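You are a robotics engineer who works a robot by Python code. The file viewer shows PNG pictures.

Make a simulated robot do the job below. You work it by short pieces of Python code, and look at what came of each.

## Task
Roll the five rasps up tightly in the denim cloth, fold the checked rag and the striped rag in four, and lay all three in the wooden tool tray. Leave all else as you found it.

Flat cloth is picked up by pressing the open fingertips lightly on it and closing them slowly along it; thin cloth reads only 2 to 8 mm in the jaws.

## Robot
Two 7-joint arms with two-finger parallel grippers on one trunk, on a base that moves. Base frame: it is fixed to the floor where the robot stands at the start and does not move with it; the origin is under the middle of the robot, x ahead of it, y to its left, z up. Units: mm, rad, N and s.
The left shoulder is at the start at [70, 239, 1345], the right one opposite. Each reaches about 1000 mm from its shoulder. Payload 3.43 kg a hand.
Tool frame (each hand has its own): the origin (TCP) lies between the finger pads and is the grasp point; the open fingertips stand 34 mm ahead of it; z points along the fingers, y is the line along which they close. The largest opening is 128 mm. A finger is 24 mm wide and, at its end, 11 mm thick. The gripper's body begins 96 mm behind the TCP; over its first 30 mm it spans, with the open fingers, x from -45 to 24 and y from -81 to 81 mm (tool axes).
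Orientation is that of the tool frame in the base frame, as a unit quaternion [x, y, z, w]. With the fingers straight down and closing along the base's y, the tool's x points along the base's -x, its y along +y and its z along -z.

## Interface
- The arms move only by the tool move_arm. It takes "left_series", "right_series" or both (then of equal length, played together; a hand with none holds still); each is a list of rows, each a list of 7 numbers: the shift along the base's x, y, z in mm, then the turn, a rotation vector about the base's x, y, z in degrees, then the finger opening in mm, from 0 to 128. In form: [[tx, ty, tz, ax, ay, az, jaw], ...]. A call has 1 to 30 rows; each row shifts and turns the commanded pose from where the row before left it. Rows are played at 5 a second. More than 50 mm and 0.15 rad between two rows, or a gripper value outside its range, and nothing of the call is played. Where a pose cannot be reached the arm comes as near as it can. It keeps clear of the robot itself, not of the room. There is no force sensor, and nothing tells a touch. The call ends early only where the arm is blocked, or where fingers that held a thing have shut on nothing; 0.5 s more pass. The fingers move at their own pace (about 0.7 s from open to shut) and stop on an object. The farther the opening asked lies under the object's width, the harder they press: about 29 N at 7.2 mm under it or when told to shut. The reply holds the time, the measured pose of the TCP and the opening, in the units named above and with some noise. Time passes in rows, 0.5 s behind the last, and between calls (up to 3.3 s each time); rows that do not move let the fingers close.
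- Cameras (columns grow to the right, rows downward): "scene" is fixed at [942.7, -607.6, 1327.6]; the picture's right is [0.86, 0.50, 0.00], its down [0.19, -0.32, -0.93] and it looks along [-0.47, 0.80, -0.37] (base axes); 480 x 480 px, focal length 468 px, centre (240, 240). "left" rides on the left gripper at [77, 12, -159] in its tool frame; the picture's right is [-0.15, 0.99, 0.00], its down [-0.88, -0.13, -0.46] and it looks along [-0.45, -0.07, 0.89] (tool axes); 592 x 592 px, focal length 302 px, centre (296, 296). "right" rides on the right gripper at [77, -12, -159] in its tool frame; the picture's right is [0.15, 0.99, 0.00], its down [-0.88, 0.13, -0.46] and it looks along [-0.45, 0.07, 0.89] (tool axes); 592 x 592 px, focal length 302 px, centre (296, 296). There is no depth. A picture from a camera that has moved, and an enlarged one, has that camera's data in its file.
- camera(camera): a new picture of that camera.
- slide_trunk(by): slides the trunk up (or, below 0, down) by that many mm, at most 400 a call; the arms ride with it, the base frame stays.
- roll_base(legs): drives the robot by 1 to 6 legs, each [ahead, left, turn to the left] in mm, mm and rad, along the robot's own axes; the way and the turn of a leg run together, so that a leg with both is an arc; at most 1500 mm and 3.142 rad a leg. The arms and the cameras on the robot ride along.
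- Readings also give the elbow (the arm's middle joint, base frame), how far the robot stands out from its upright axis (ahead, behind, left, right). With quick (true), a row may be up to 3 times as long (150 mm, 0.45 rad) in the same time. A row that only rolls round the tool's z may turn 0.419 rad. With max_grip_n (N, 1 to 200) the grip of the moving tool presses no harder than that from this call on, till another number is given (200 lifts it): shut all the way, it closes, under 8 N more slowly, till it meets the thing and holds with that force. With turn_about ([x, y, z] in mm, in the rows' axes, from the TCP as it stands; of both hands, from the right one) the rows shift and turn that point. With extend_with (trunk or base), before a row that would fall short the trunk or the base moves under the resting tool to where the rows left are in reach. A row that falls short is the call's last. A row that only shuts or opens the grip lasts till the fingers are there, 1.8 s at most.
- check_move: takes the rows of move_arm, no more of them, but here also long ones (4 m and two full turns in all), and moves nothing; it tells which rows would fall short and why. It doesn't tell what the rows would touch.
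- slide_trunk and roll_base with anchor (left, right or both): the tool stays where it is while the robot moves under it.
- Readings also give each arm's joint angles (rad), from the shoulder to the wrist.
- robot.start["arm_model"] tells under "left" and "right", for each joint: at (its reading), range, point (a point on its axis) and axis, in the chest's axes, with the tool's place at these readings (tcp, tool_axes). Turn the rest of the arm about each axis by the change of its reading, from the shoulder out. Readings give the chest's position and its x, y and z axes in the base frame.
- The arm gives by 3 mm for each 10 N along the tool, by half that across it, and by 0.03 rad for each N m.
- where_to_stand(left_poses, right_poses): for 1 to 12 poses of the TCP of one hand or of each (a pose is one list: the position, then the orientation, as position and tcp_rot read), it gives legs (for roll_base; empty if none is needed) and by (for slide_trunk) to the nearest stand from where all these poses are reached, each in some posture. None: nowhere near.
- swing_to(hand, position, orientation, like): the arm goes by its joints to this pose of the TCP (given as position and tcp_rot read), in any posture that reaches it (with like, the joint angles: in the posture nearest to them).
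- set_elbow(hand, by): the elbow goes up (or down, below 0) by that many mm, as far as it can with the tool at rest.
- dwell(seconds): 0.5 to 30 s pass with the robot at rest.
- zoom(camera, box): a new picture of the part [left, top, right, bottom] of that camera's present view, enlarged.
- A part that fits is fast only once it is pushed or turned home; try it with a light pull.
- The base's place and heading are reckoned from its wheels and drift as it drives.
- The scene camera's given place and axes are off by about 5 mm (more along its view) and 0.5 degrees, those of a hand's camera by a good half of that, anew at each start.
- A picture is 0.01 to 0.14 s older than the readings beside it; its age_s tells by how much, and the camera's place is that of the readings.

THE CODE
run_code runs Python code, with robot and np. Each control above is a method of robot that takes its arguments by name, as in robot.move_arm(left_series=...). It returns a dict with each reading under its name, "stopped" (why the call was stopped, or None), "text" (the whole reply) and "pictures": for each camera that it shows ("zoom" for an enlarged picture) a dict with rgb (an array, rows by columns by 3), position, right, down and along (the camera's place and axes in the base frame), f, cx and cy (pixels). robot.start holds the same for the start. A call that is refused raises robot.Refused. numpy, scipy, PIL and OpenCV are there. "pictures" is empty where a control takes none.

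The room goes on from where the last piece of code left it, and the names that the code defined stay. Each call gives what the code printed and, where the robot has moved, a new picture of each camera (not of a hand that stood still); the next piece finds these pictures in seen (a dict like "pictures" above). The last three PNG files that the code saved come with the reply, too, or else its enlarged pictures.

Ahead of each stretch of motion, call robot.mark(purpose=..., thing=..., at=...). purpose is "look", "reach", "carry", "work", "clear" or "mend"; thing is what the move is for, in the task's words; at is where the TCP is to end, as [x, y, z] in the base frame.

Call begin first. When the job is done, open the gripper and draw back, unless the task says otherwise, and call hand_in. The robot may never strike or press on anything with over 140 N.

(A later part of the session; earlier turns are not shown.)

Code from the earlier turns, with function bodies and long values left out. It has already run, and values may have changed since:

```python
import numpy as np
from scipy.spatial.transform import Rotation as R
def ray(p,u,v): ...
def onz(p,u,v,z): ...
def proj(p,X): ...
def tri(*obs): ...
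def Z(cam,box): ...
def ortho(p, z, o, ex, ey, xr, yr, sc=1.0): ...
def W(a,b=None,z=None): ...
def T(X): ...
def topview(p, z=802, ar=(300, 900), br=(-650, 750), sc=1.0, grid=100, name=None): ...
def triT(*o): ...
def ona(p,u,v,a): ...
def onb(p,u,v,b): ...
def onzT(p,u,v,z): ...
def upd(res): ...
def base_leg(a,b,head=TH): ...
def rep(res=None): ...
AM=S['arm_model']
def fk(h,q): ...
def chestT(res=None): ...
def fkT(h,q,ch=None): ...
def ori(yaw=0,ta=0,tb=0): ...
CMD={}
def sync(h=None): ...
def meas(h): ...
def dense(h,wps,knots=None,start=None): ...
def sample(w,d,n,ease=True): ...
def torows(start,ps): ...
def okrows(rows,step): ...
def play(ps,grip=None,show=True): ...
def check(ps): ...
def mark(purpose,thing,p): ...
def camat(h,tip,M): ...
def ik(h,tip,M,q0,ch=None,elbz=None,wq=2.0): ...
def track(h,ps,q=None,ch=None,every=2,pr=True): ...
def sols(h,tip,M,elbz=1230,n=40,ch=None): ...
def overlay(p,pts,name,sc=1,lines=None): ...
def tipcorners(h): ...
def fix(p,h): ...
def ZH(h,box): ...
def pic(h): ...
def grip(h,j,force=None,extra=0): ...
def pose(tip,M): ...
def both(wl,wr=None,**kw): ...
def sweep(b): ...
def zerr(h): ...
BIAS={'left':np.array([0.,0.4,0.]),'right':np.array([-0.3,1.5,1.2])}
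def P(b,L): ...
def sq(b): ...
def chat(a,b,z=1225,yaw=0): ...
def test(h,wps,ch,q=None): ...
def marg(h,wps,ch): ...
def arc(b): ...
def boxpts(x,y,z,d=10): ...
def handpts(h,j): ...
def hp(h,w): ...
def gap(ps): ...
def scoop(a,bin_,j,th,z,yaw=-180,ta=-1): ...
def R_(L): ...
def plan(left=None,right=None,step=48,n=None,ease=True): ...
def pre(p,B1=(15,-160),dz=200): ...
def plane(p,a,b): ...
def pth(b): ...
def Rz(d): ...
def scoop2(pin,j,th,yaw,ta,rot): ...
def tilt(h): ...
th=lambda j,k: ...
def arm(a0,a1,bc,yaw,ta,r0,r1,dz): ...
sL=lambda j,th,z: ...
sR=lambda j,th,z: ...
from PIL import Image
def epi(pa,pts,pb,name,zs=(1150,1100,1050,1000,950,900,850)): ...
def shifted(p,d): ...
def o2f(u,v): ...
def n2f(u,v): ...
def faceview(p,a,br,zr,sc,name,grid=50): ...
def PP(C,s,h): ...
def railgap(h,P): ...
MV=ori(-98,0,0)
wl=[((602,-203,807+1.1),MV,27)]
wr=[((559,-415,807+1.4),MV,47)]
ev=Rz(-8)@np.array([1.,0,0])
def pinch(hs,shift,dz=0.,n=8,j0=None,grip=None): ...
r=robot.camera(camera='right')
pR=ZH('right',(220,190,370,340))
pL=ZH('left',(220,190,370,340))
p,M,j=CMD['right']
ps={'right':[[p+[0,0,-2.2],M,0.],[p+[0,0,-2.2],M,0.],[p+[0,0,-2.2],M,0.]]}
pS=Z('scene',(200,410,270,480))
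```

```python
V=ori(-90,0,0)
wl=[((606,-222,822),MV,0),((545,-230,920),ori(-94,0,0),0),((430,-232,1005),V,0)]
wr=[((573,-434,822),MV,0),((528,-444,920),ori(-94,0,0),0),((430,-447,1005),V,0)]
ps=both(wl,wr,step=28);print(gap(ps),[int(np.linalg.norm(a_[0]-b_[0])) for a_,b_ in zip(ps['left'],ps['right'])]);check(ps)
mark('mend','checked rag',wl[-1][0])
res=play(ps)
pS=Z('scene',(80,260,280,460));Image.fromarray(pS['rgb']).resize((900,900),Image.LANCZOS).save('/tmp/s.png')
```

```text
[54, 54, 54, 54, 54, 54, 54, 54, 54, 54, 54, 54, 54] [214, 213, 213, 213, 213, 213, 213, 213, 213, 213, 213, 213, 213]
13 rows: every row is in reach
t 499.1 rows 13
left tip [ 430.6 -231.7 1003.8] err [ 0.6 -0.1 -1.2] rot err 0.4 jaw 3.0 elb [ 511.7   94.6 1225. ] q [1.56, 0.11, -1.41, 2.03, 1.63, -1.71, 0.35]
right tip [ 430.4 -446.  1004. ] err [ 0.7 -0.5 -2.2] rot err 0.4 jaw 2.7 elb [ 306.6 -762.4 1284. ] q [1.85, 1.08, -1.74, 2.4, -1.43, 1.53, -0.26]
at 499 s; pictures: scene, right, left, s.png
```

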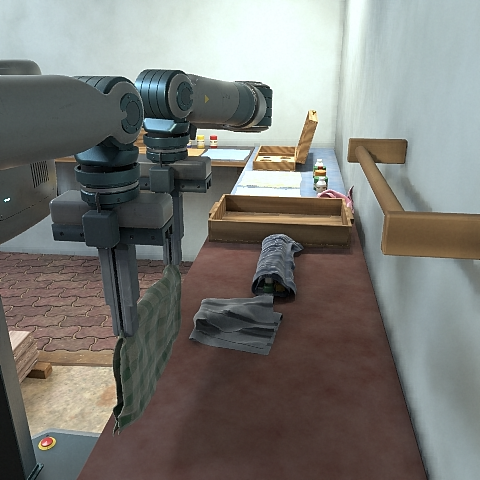

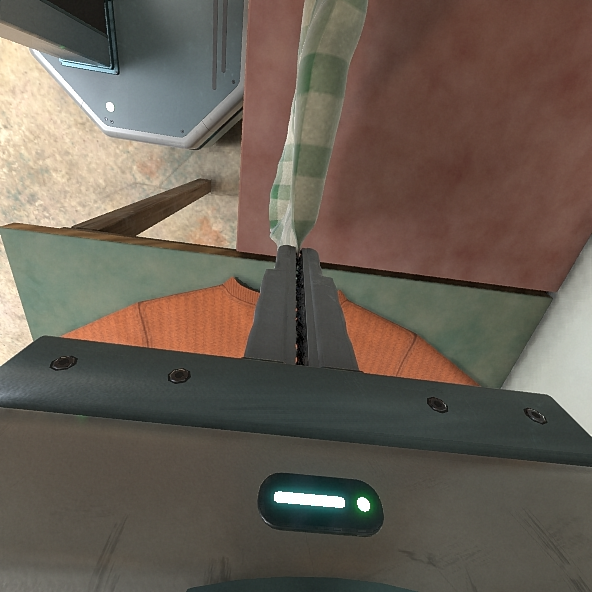

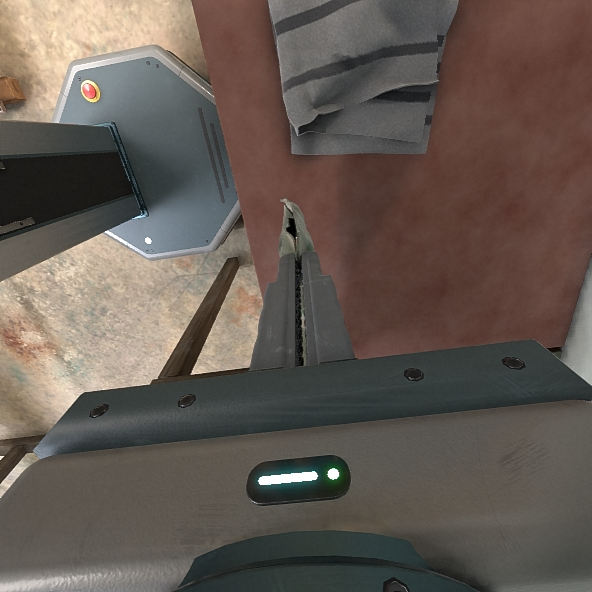

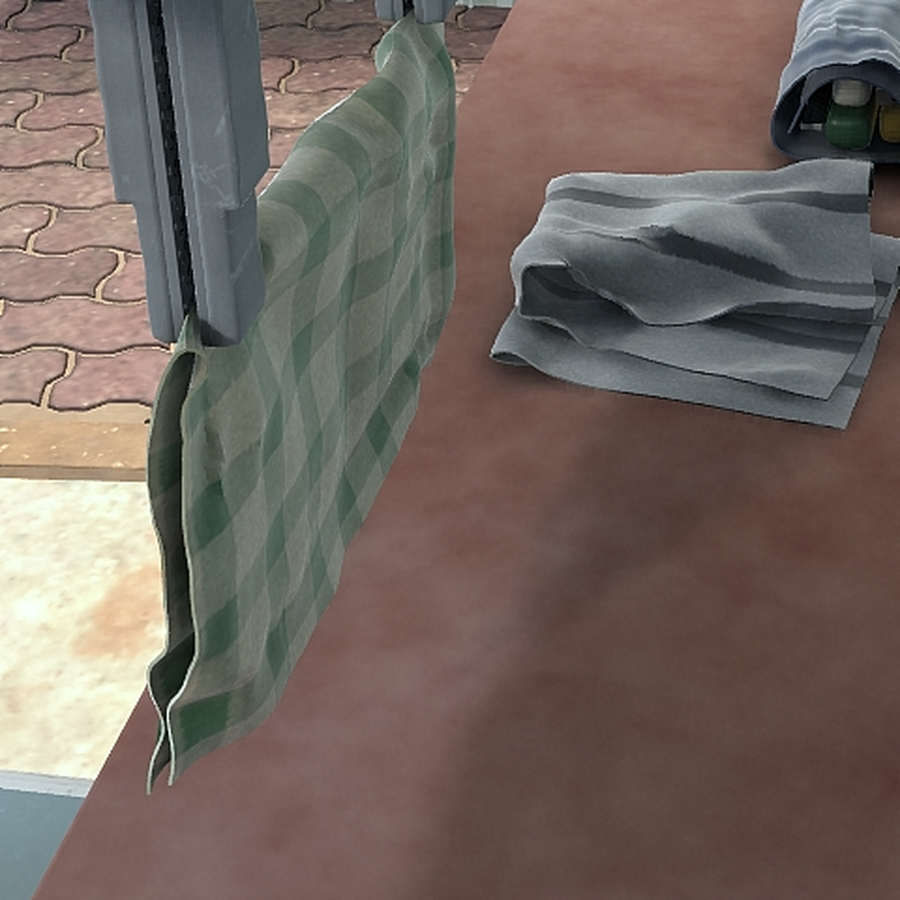

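```python
path=[(432,990,0),(450,966,-3),(530,888,-10),(598,824,-12),(612,812,-12)]
wl=[((a_,-232,z_),ori(-90,t_,0),0) for a_,z_,t_ in path]
wr=[((a_,-448,z_),ori(-90,t_,0),0) for a_,z_,t_ in path]
ps=both(wl,wr,step=22);print(gap(ps),railgap('left',ps['left']),railgap('right',ps['right']));check(ps)
```

```text
[54, 55, 55, 55, 55, 55, 55, 55, 55, 55, 55, 55, 55, 55, 55] [238, 232, 213, 196, 177, 155, 132, 108, 86, 66, 46, 26, 7, -5, -11] [229, 223, 202, 182, 160, 138, 114, 90, 68, 47, 27, 7, -9, -20, -26]
15 rows: every row is in reach
at 500 s; pictures: scene
```

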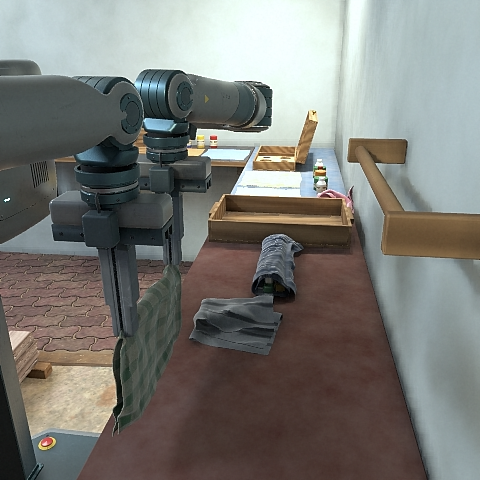

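```python
path=[(432,990),(450,966),(530,888),(596,826),(612,812)]
wl=[((a_,-232,z_),V,0) for a_,z_ in path]
wr=[((a_,-448,z_),V,0) for a_,z_ in path]
ps=both(wl,wr,step=22);print(min(railgap('left',ps['left'])),min(railgap('right',ps['right'])))
mark('work','checked rag',wl[-1][0])
res=play(ps)
pS=Z('scene',(130,320,290,480));Image.fromarray(pS['rgb']).resize((900,900),Image.LANCZOS).save('/tmp/s.png')
```

```text
63 48
t 503.4 rows 15
left tip [ 612.4 -231.5  811.2] err [ 0.4  0.1 -0.8] rot err 0.2 jaw 3.0 elb [ 499.1   87.9 1124. ] q [1.33, 0.09, -1.61, 1.42, 1.34, -1.47, -0.23]
right tip [ 611.8 -447.   811.2] err [ 0.1 -0.5 -2. ] rot err 0.4 jaw 2.7 elb [ 398.4 -690.1 1196. ] q [1.5, 0.82, -1.86, 1.76, -1.69, 1.24, -0.6]
at 503 s; pictures: scene, right, left, s.png
```

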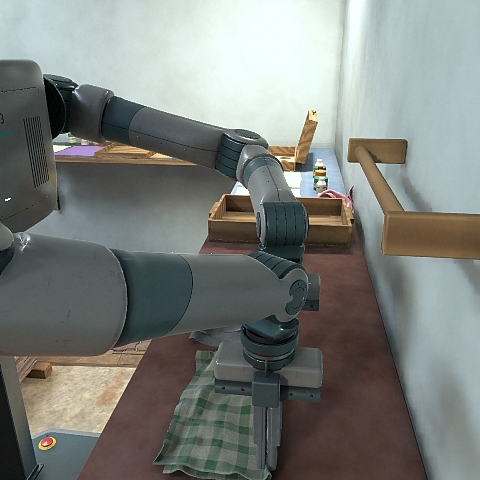

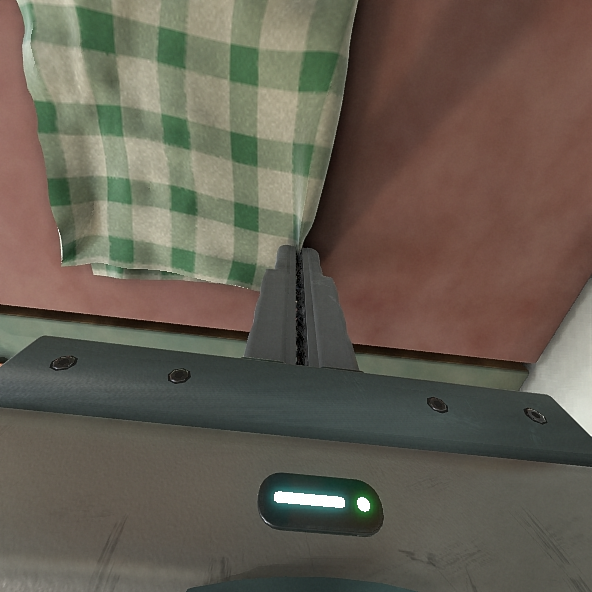

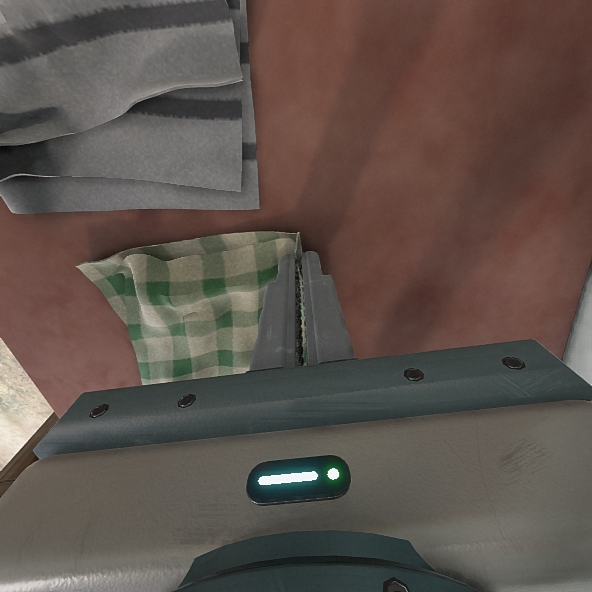

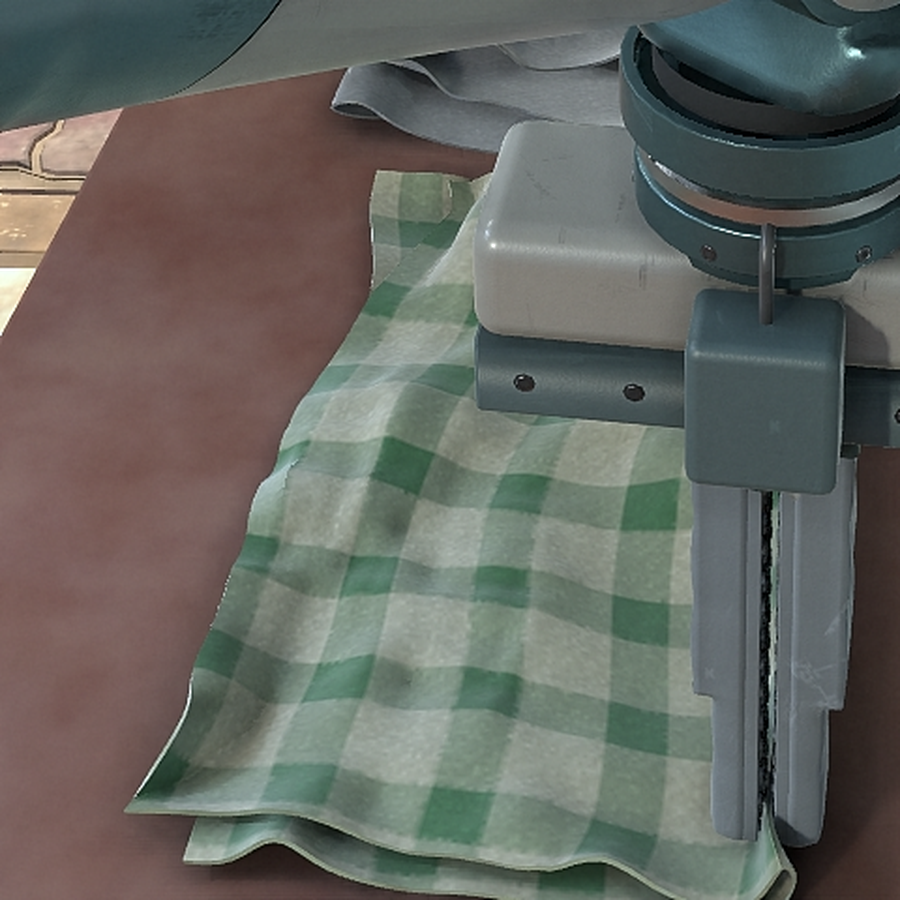

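```python
pL=ZH('left',(50,180,320,450));Image.fromarray(pL['rgb']).resize((900,900),Image.LANCZOS).save('/tmp/l.png')
pR=ZH('right',(0,0,380,380))
A=topview(pL,805,(400,660),(-340,-160),2.6,50);B=topview(pR,805,(400,660),(-520,-300),2.6,50)
im=Image.new('RGB',(A.size[0]+B.size[0],A.size[1]));im.paste(A,(0,0));im.paste(B,(A.size[0],0));im.save('/tmp/f.png')
```

```text
at 503 s; pictures: l.png, f.png
```

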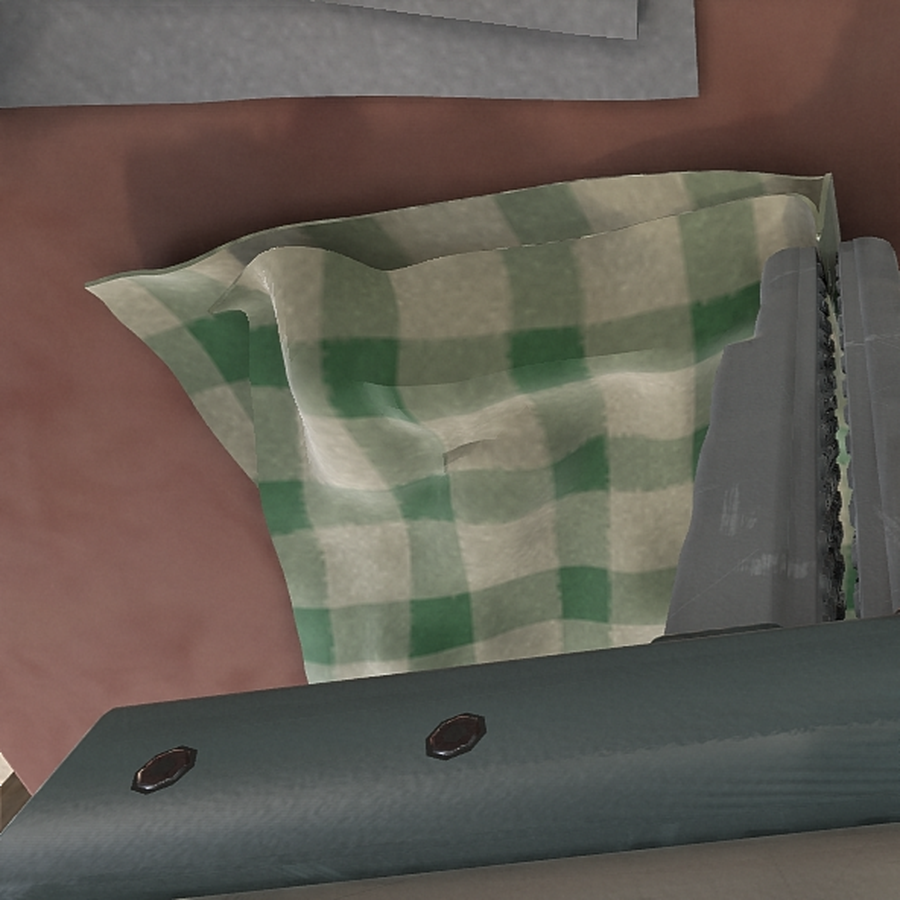

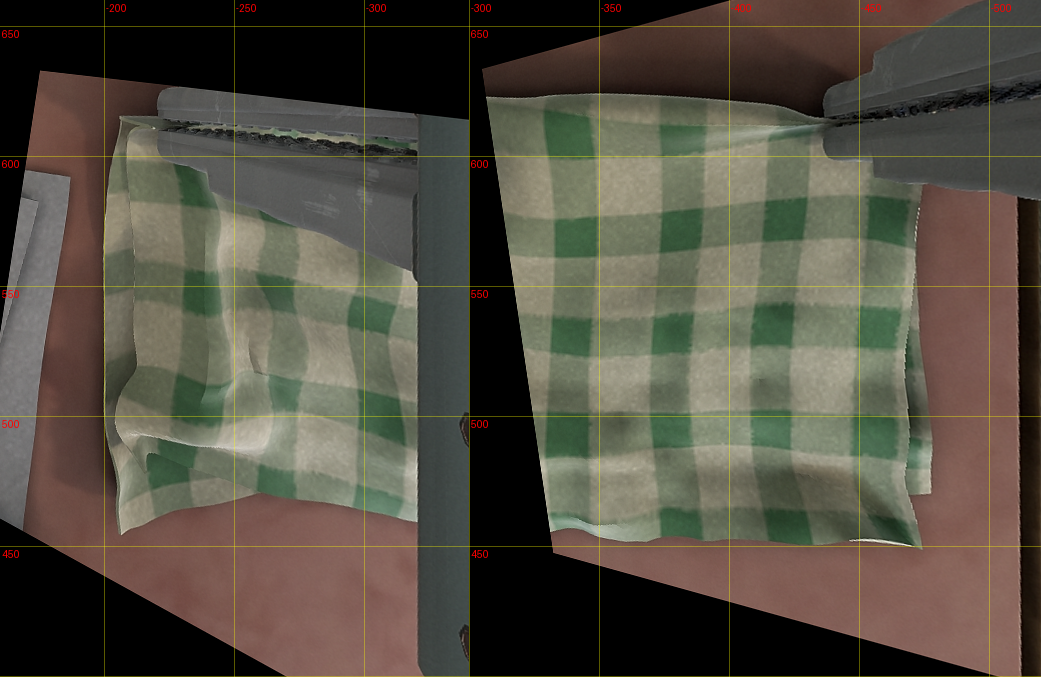

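```python
NL=ori(0,6,0);FR=ori(-180,-2,0)
print('left near / right far')
test('left',[((490,-215,803),NL),((490,-340,920),NL),((490,-460,815),NL)],chestT())
test('right',[((600,-330,850),ori(-135,0,0)),((597,-215,803),FR),((597,-340,920),FR),((597,-460,815),FR)],chestT())
print('left far / right near')
test('left',[((597,-215,803),FR),((597,-340,920),FR),((597,-460,815),FR)],chestT())
test('right',[((490,-215,803),NL),((490,-340,920),NL),((490,-460,815),NL)],chestT())
print(AM['left']['range'],AM['right']['range'])
```

```text
left near / right far
l (490, -215, 803) e 0.0 marg 0.14 [0.97, 0.15, -1.33, 1.9, 0.92, -1.86, 1.56] elb [440. 113. 991.] wr [ 462. -215. 1072.]
l (490, -340, 920) e 0.0 marg 0.02 [1.15, -0.17, -1.24, 1.68, 1.05, -1.99, 1.64] elb [ 469.  -24. 1067.] wr [ 462. -340. 1189.]
l (490, -460, 815) e 8.3 marg 0.02 [1.21, -0.38, -1.57, 1.24, 1.1, -1.57, 1.61] elb [ 444. -112. 1090.] wr [ 461. -449. 1084.]
r (600, -330, 850) e 0.0 marg 0.67 [1.53, 0.62, -1.8, 1.8, -1.67, 1.33, 0.42] elb [ 453. -623. 1202.] wr [ 600. -330. 1120.]
r (597, -215, 803) e 0.0 marg 0.67 [1.42, 0.36, -1.77, 1.63, -1.7, 1.34, 1.3] elb [ 492. -522. 1158.] wr [ 607. -215. 1073.]
r (597, -340, 920) e 0.0 marg 0.54 [1.59, 0.65, -1.7, 1.82, -1.55, 1.47, 1.17] elb [ 446. -635. 1229.] wr [ 607. -340. 1190.]
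r (597, -460, 815) e 0.0 marg 0.7 [1.45, 0.85, -1.79, 1.76, -1.68, 1.31, 0.93] elb [ 391. -702. 1182.] wr [ 607. -460. 1085.]
left far / right near
l (597, -215, 803) e 0.0 marg 0.53 [1.36, 0.13, -1.69, 1.45, 1.42, -1.41, -1.8] elb [ 502.  101. 1135.] wr [ 606. -215. 1073.]
l (597, -340, 920) e 0.0 marg 0.25 [1.51, -0.15, -1.58, 1.2, 1.55, -1.55, -1.79] elb [ 501.  -19. 1200.] wr [ 606. -340. 1190.]
l (597, -460, 815) e 34.1 marg 0.02 [1.3, -0.38, -1.57, 0.87, 1.34, -1.43, -1.89] elb [ 456. -112. 1125.] wr [ 589. -420. 1087.]
r (490, -215, 803) e 0.0 marg 0.43 [1.54, 0.36, -2.0, 2.09, -1.94, 1.23, -1.32] elb [ 496. -526. 1199.] wr [ 462. -215. 1072.]
r (490, -340, 920) e 0.0 marg 0.22 [1.78, 0.72, -1.95, 2.29, -1.72, 1.29, -1.56] elb [ 423. -662. 1283.] wr [ 462. -340. 1189.]
r (490, -460, 815) e 0.0 marg 0.29 [1.64, 0.99, -2.12, 2.22, -1.97, 1.14, -1.81] elb [ 346. -745. 1225.] wr [ 462. -460. 1084.]
[[-1.15192, 2.96706], [-0.40143, 2.56563], [-2.56563, 2.56563], [0.03491, 2.51327], [-2.86234, 2.86234], [-2.00713, 2.00713], [-3.00197, 3.00197]] [[-1.15192, 2.96706], [-0.40143, 2.56563], [-2.56563, 2.56563], [0.03491, 2.51327], [-2.86234, 2.86234], [-2.00713, 2.00713], [-3.00197, 3.00197]]
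at 503 s; pictures: none, as the robot has not moved
```

```python
j=47;t0=th(j,2.4)
sL=scoop2((484,-243,803),j,t0,0,5,0);sR=scoop2((596,-243,803),j,t0,-180,-2,0)
up=np.array([0,0,42.])
wl=[((610,-232,816),V,24),((596,-228,852),ori(-80,0,0),34),((520,-220,868),ori(-35,4,-1),44),(sL[0]+up,sL[1],j)]
wr=[((610,-448,816),V,24),((610,-440,852),ori(-98,0,0),34),((604,-360,868),ori(-145,-2,-1),44),(sR[0]+up,sR[1],j)]
ps=both(wl,wr,step=40);print(gap(ps),min(railgap('left',ps['left'])),min(railgap('right',ps['right'])));check(ps)
```

```text
[54, 50, 40, 42, 56, 65, 59, 53, 34, 29, 31, 29, 31] 68 50
13 rows: every row is in reach
at 503 s; pictures: scene
```

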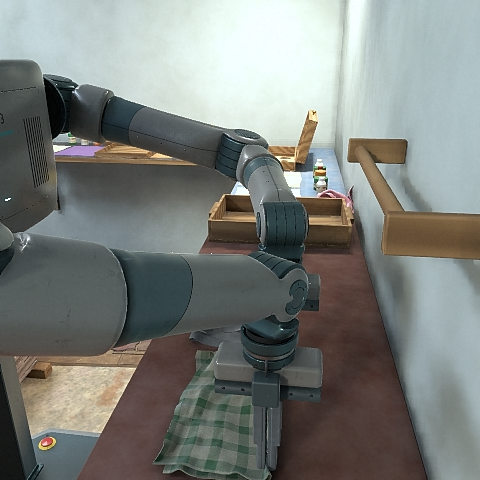

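```python
def prepend(ps,rows):
    return {h:[list(r) for r in rows[h]]+list(ps[h]) for h in ps}
ps2=prepend(ps,{h:[[CMD[h][0],CMD[h][1],24.]] for h in ps})
for h in ps2:
    for r in ps2[h]: r[2]=max(r[2],24.)
mark('reach','checked rag',sL[0])
res=play(ps2,grip=200)
pL=ZH('left',(100,50,500,450));pR=ZH('right',(100,50,500,450))
A=topview(pL,804,(420,660),(-330,-150),3,50);B=topview(pR,804,(420,660),(-330,-150),3,50)
im=Image.new('RGB',(A.size[0]+B.size[0],A.size[1]));im.paste(A,(0,0));im.paste(B,(A.size[0],0));im.save('/tmp/f.png')
```

```text
t 508.2 rows 14
left tip [ 484.5 -218.3  842.7] err [ 0.5  0.8 -1.4] rot err 0.2 jaw 46.0 elb [ 482.   127.6 1077. ] q [1.21, 0.18, -1.49, 1.96, 1.14, -1.69, 1.72]
right tip [ 596.1 -219.4  843. ] err [ 0.4 -1.4 -2.3] rot err 0.2 jaw 47.9 elb [ 495.9 -518.4 1199. ] q [1.52, 0.36, -1.8, 1.68, -1.62, 1.38, 1.34]
at 508 s; pictures: scene, right, left, f.png
```

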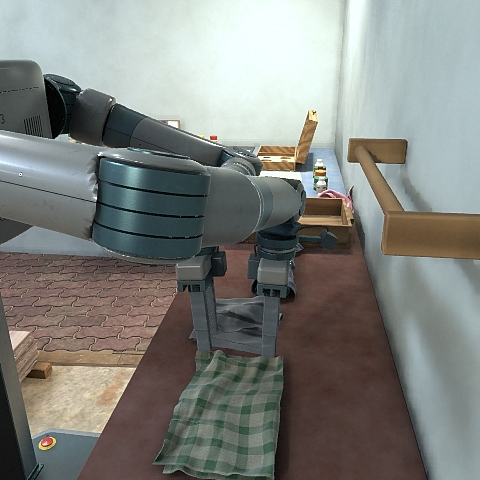

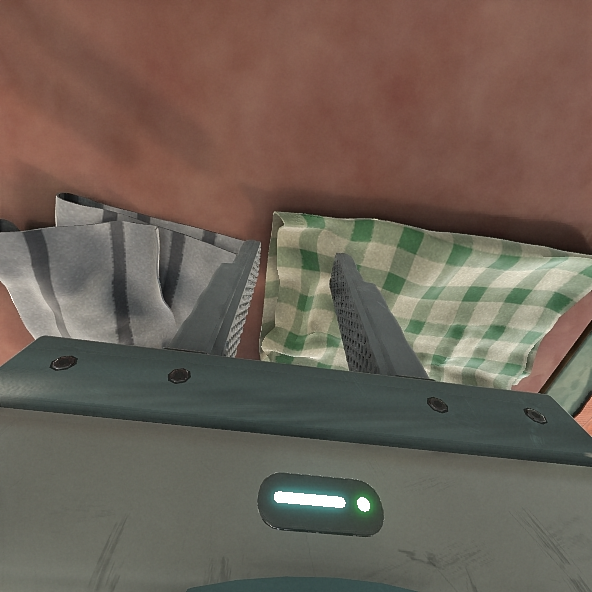

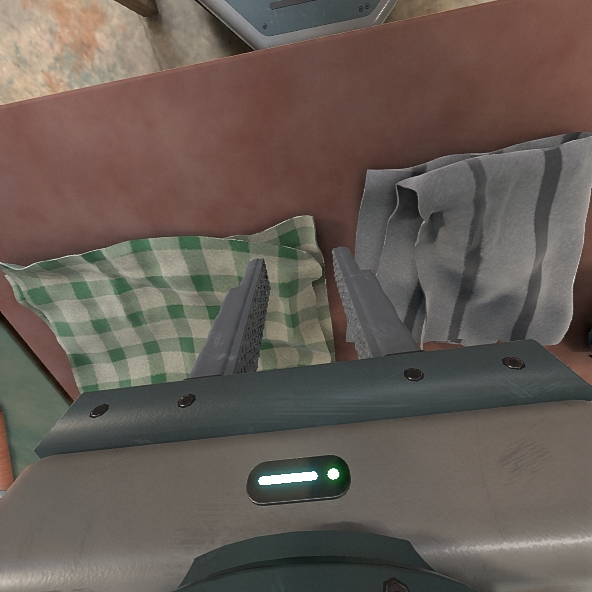

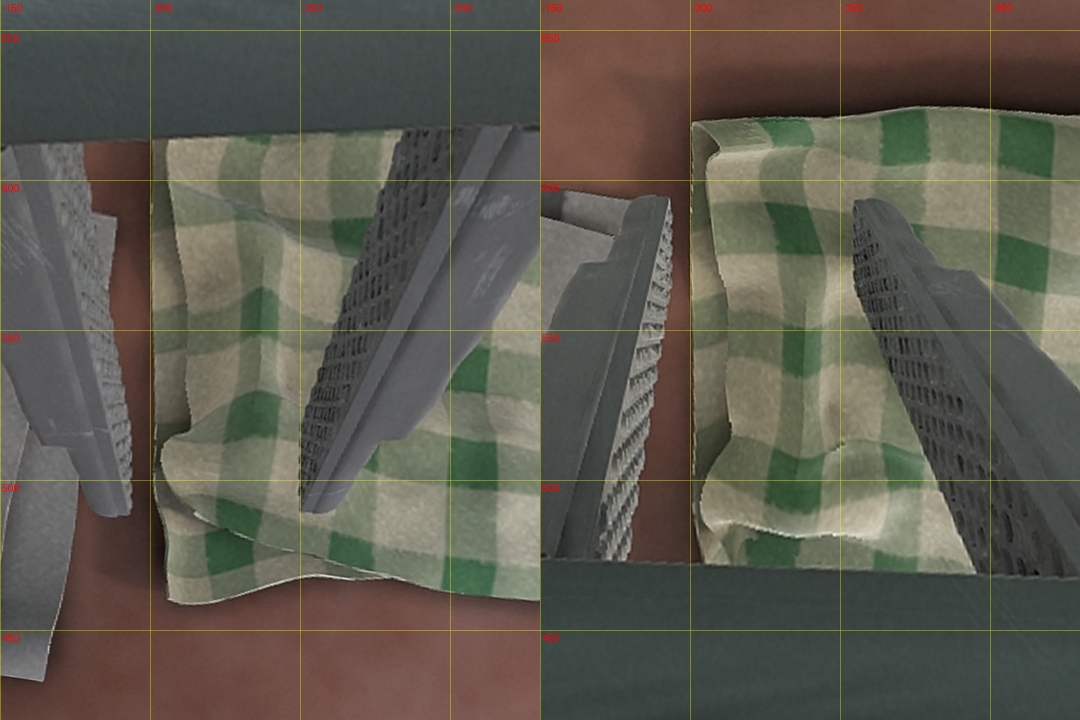

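```python
dL,dR=1.4,1.1
pinL=np.array((487,-244,801.2+dL));pinR=np.array((600,-243,801.2+dR))
j=45
wl=[scoop2(pinL,j,th(j,2.4),0,5,0)];wr=[scoop2(pinR,j,th(j,2.4),-180,-2,0)]
ps=both(wl,wr,step=16);print(gap(ps));res=play(ps)
print(tilt('left'),tilt('right'))
def closing(spec,js,k):
    "spec: {h:(pin,yaw,ta,rot)}"
    ps={}
    for h,(pin,yaw,ta,rot) in spec.items():
        L=[]
        for j_ in js:
            p,M,_=scoop2(pin,j_,th(max(j_,8),k),yaw,ta,rot);L.append([p+BIAS[h],M,float(j_)])
        ps[h]=L
    return ps
spec={'left':(pinL,0,5,0),'right':(pinR,-180,-2,0)}
ps=closing(spec,[40,34,28,22,16,12,8],2.4);res=play(ps)
pS=Z('scene',(180,310,300,430));Image.fromarray(pS['rgb']).resize((800,800),Image.LANCZOS).save('/tmp/s.png')
pL=ZH('left',(220,180,380,340));pR=ZH('right',(220,180,380,340))
Image.fromarray(np.hstack([pL['rgb'],pR['rgb']])).save('/tmp/f.png')
```

```text
[31, 32, 32, 32]
t 509.5 rows 4
left tip [ 486.9 -220.7  802.5] err [-0.1  0.4  0.8] rot err 0.3 jaw 45.6 elb [ 472.6  128.2 1054. ] q [1.15, 0.18, -1.53, 1.92, 1.07, -1.64, 1.69]
right tip [ 599.8 -220.5  802.2] err [ 0.1 -1.4 -0.3] rot err 0.2 jaw 44.8 elb [ 494.6 -513.5 1173. ] q [1.46, 0.35, -1.83, 1.63, -1.68, 1.34, 1.31]
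2.26 2.27
t 511.4 rows 7
left tip [ 487.5 -236.8  803. ] err [0.5 2.9 0.9] rot err 0.5 jaw 8.0 elb [ 467.8  132.4 1045. ] q [1.13, 0.2, -1.51, 1.92, 1.05, -1.58, 1.68]
right tip [ 600.3 -236.8  802.7] err [ 0.6  0.7 -0.3] rot err 0.4 jaw 8.4 elb [ 497.3 -507.1 1178. ] q [1.48, 0.33, -1.85, 1.62, -1.68, 1.39, 1.32]
at 511 s; pictures: scene, right, left, s.png, f.png
```

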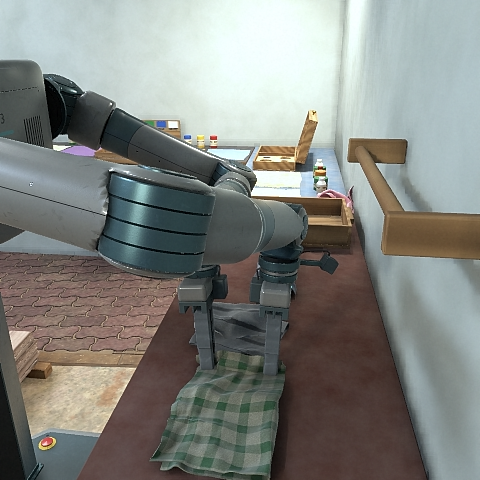

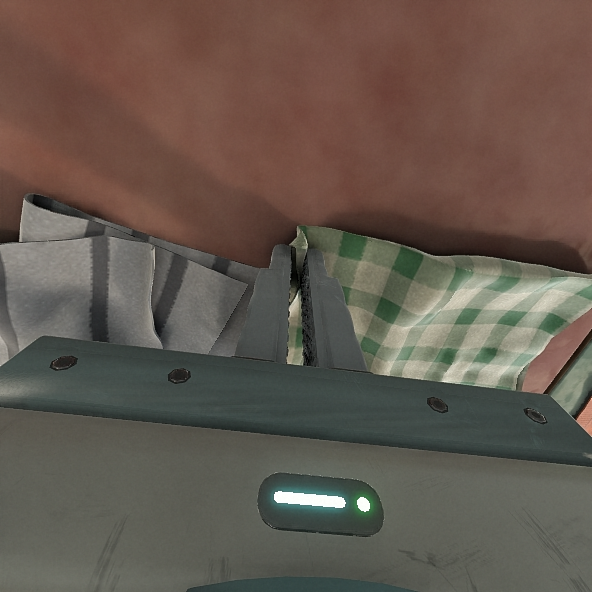

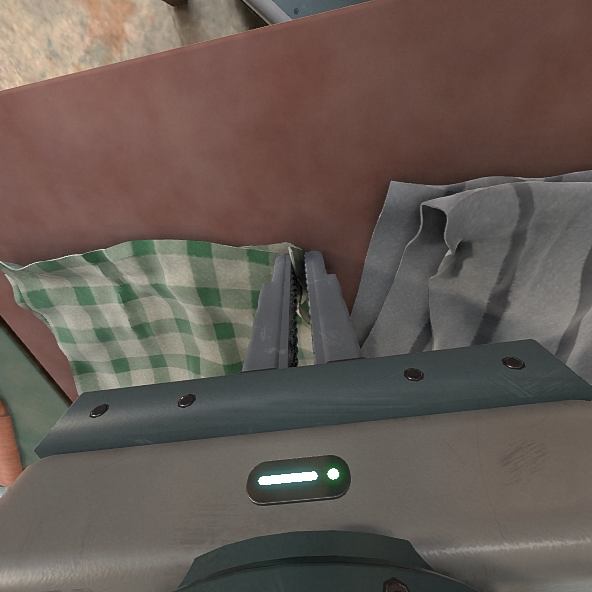

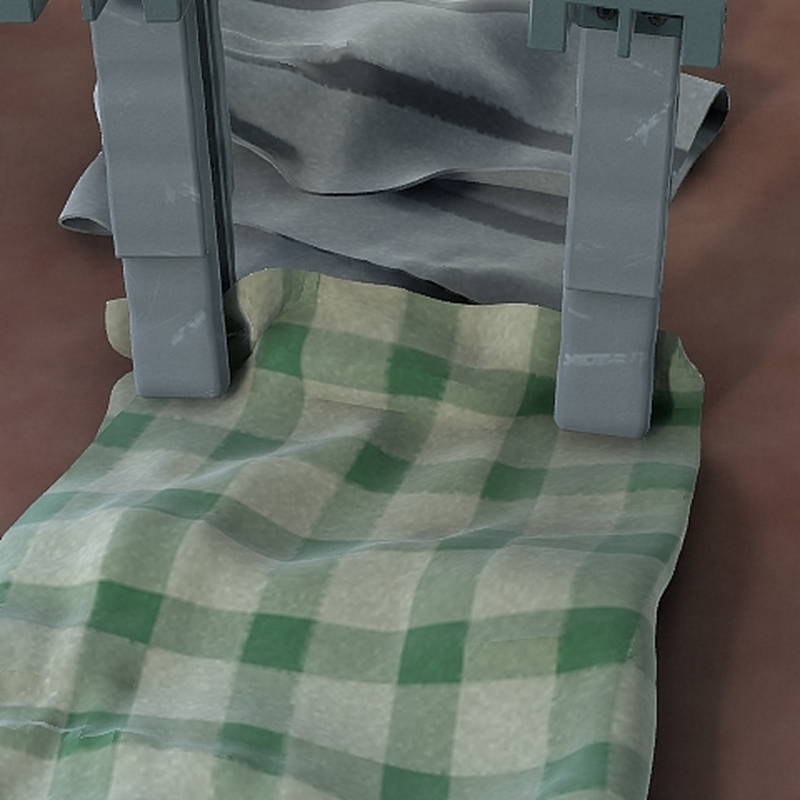

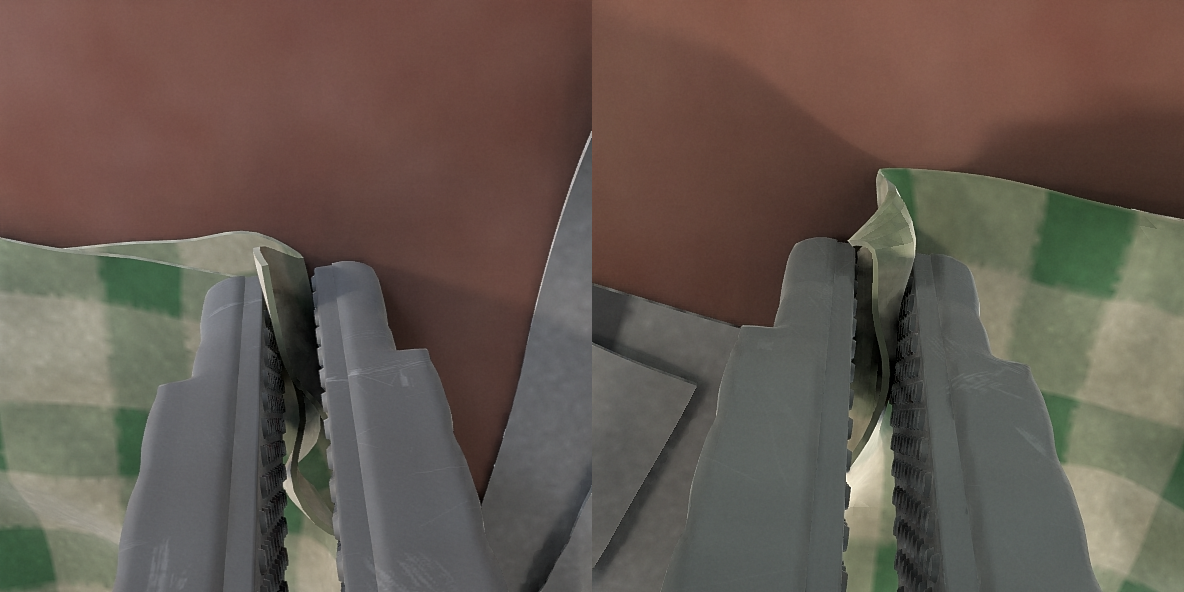

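```python
ps=closing(spec,[1.0,1.0],2.4)
for h in ps:
    for r in ps[h]: r[0]=CMD[h][0]+[0,-1.5,0.8];r[1]=CMD[h][1]
res=play(ps,grip=10)
c=-339
arc=[(-92,30,-6),(-62,70,-4),(-12,92,-2),(25,83,0),(58,59,0),(80,37,-2),(88,28,-3)]
wl=[((487,c-s,802+h_),ori(0,5,t_),1.0) for s,h_,t_ in arc]
wr=[((600,c-s,802+h_),ori(-180,-2,t_),1.0) for s,h_,t_ in arc]
ps=both(wl,wr,step=22);print(min(gap(ps)),min(railgap('right',ps['right'])));check(ps)
```

```text
t 512.0 rows 2
left tip [ 487.2 -240.   802.9] err [ 0.2  1.1 -0. ] rot err 0.4 jaw 3.8 elb [ 468.9  129.8 1045. ] q [1.13, 0.19, -1.51, 1.92, 1.04, -1.58, 1.68]
right tip [ 600.5 -239.1  802.8] err [ 0.8 -0.  -1. ] rot err 0.4 jaw 4.9 elb [ 497.3 -507.1 1179. ] q [1.48, 0.33, -1.86, 1.63, -1.69, 1.39, 1.33]
32 42
15 rows: every row is in reach
at 512 s; pictures: scene, right, left
```

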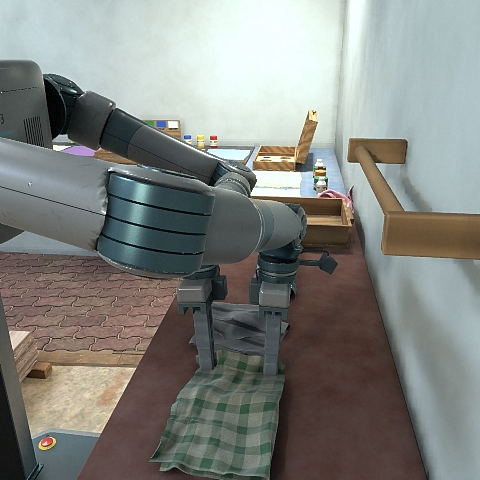

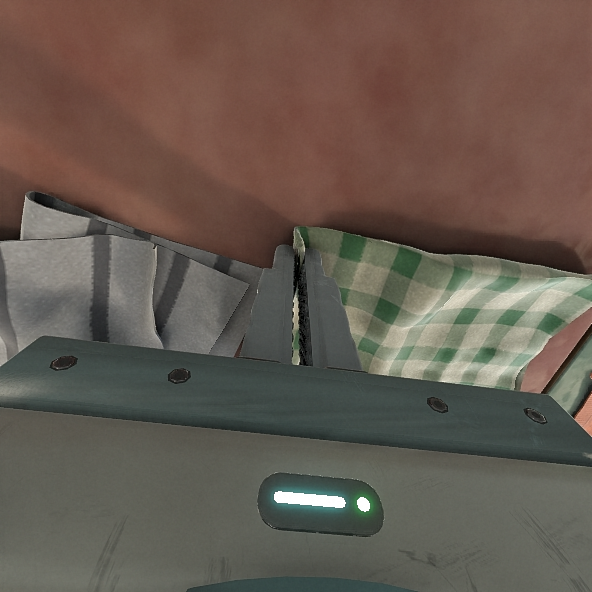

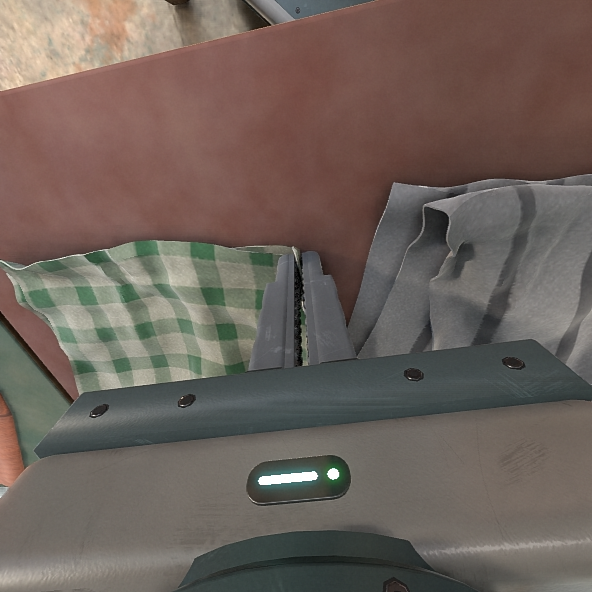

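```python
mark('work','checked rag',wl[-1][0])
res=play(ps)
pS=Z('scene',(130,340,300,480));Image.fromarray(pS['rgb']).resize((900,900),Image.LANCZOS).save('/tmp/s.png')
pL=ZH('left',(100,50,560,510));pR=ZH('right',(60,50,520,510))
A=topview(pL,806,(420,660),(-520,-300),2.6,50);B=topview(pR,806,(420,660),(-520,-300),2.6,50)
im=Image.new('RGB',(A.size[0]+B.size[0],A.size[1]));im.paste(A,(0,0));im.paste(B,(A.size[0],0));im.save('/tmp/f.png')
```

```text
t 515.6 rows 15
left tip [ 487.3 -426.4  828.2] err [ 0.3  0.2 -1.8] rot err 0.4 jaw 3.4 elb [ 458.6  -71.8 1087. ] q [1.21, -0.29, -1.54, 1.4, 1.11, -1.6, 1.66]
right tip [ 600.5 -427.6  828. ] err [ 0.8 -2.1 -3.2] rot err 0.4 jaw 3.4 elb [ 414.2 -672.9 1200. ] q [1.51, 0.77, -1.84, 1.79, -1.68, 1.34, 1.04]
at 516 s; pictures: scene, right, left, s.png, f.png
```

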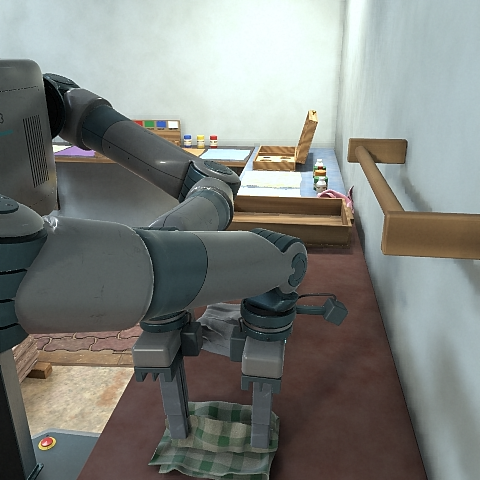

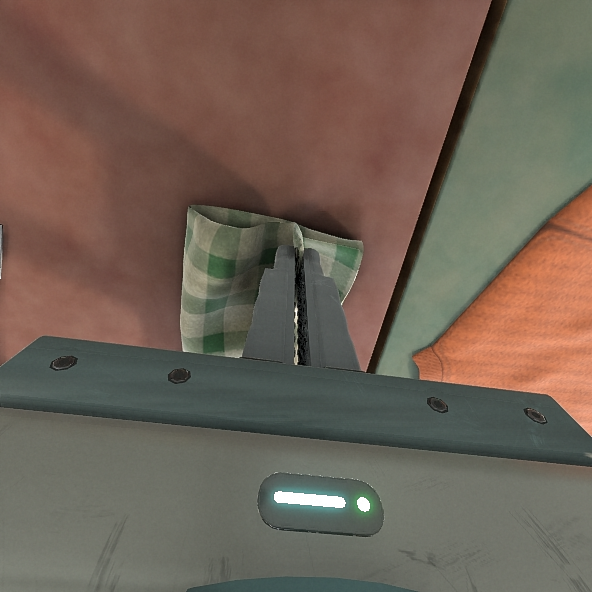

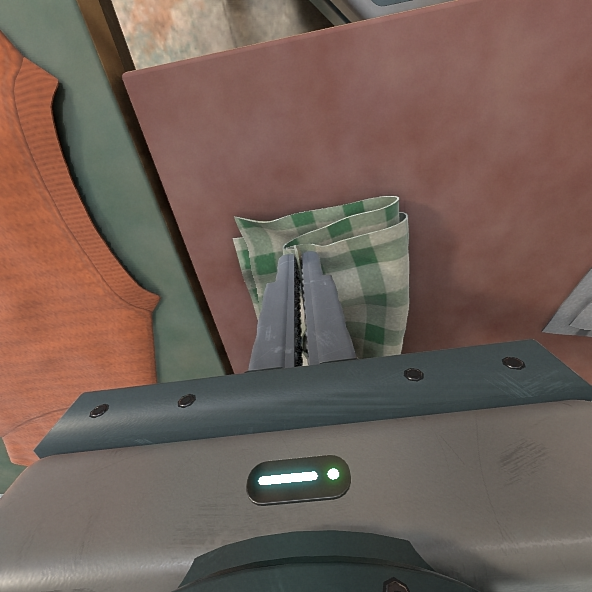

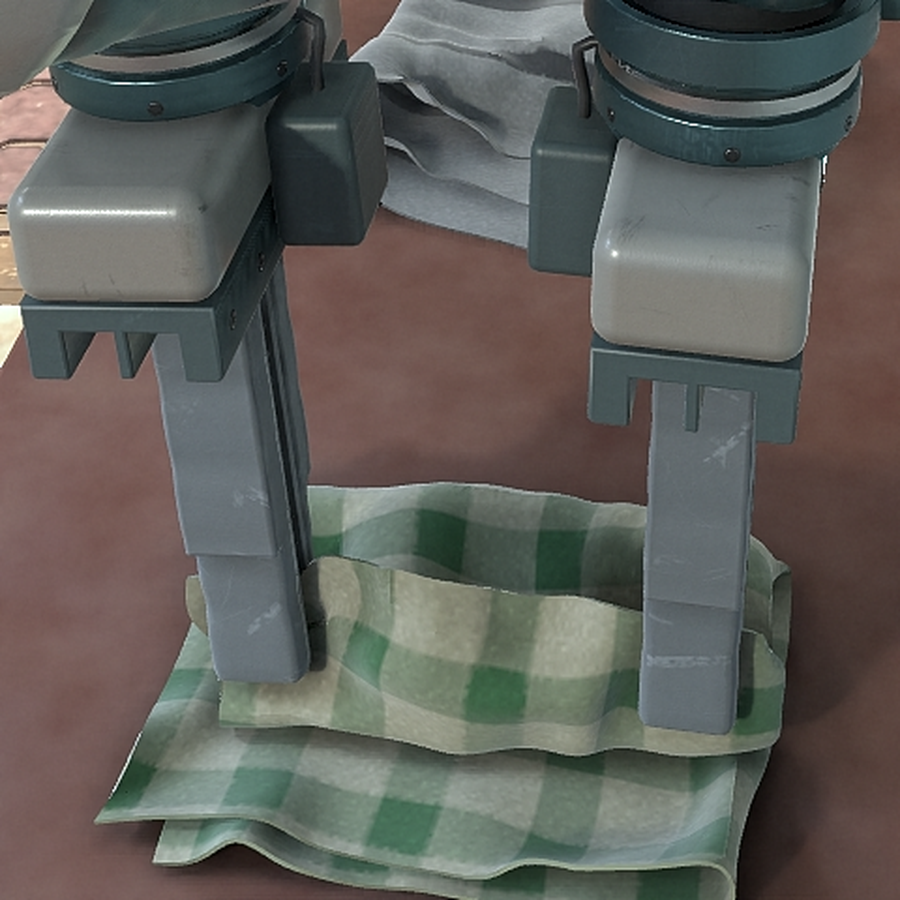

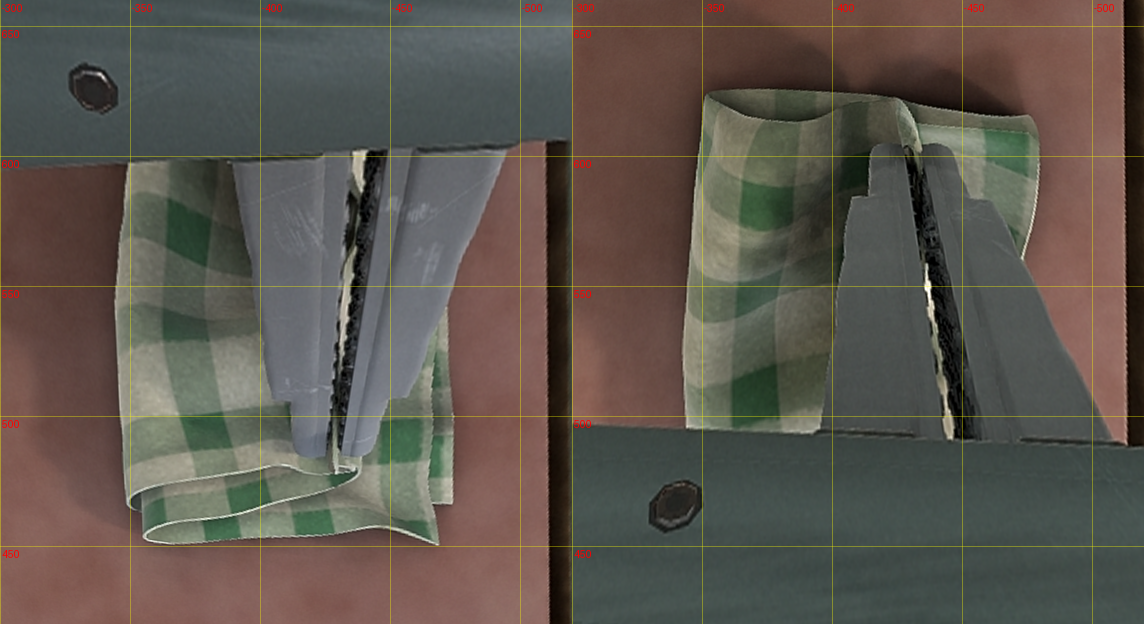

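```python
def stroke_wp(a_,b_,z_,j_,yaw,ta,tb):
    "z_: height of the lowest fingertip edge"
    return ((a_,b_,z_+(j_/2+11)*abs(np.sin(np.radians(tb)))),ori(yaw,ta,tb),j_)
seq=[(-433,814,1,-4),(-446,812,26,-6),(-484,811.5,26,-11),(-488,850,26,-12)]
wl=[stroke_wp(482,b_,z_+dL,j_,0,5,t_) for b_,z_,j_,t_ in seq]
wr=[stroke_wp(595,b_,z_+dR,j_,-180,-2,t_) for b_,z_,j_,t_ in seq]
p1_=both(wl[:1],wr[:1],step=10)
rows={h:list(p1_[h]) for h in p1_}
for h,w in (('left',wl),('right',wr)):
    A0=rows[h][-1]
    def mix(a0,a1,f):
        Rm=R.from_rotvec(R.from_matrix(a1[1]@a0[1].T).as_rotvec()*f).as_matrix()@a0[1]
        return [a0[0]*(1-f)+a1[0]*f,Rm,a0[2]*(1-f)+a1[2]*f]
    Wp=[[np.array(p)+BIAS[h],M,float(j_)] for p,M,j_ in w]
    rows[h]+= [[mix(Wp[0],Wp[1],.2)[0],Wp[0][1],14.],[mix(Wp[0],Wp[1],.6)[0],mix(Wp[0],Wp[1],.6)[1],26.],Wp[1]]+[mix(Wp[1],Wp[2],f) for f in (.25,.5,.75,1)]+[mix(Wp[2],Wp[3],f) for f in (.4,1)]
print(gap(rows));check(rows)
```

```text
[32, 32, 32, 32, 32, 32, 32, 32, 32, 32, 32]
11 rows: every row is in reach
at 516 s; pictures: scene
```

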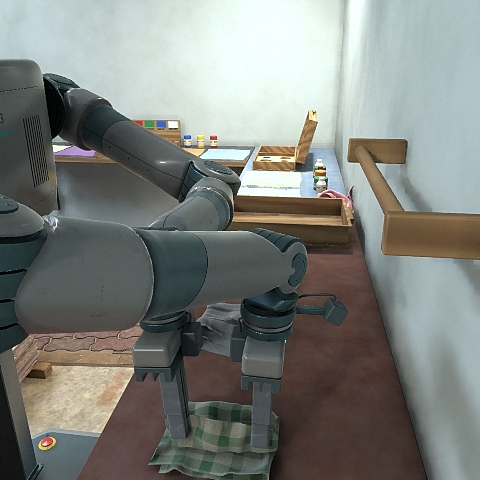

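```python
k=len(p1_['left'])
for h in rows:
    r=rows[h][k-1];rows[h].insert(k,[r[0],r[1],14.])
mark('clear','checked rag',wl[-1][0])
res=play(rows,grip=200)
pS=Z('scene',(130,340,300,480));Image.fromarray(pS['rgb']).resize((900,900),Image.LANCZOS).save('/tmp/s.png')
pL=ZH('left',(150,50,592,492));pR=ZH('right',(0,50,442,492))
A=topview(pL,808,(420,660),(-520,-300),2.6,50);B=topview(pR,808,(420,660),(-520,-300),2.6,50)
im=Image.new('RGB',(A.size[0]+B.size[0],A.size[1]));im.paste(A,(0,0));im.paste(B,(A.size[0],0));im.save('/tmp/f.png')
```

```text
t 519.3 rows 12
left tip [ 482.1 -487.5  855. ] err [ 0.1  0.1 -1.4] rot err 0.4 jaw 25.5 elb [ 451.6  -93.8 1091. ] q [1.21, -0.34, -1.48, 1.35, 1.08, -1.5, 1.66]
right tip [ 595.  -488.5  854.2] err [ 0.3 -2.  -3.1] rot err 0.4 jaw 25.5 elb [ 403.1 -686.6 1222. ] q [1.59, 0.81, -1.89, 1.82, -1.72, 1.47, 1.03]
at 519 s; pictures: scene, right, left, s.png, f.png
```

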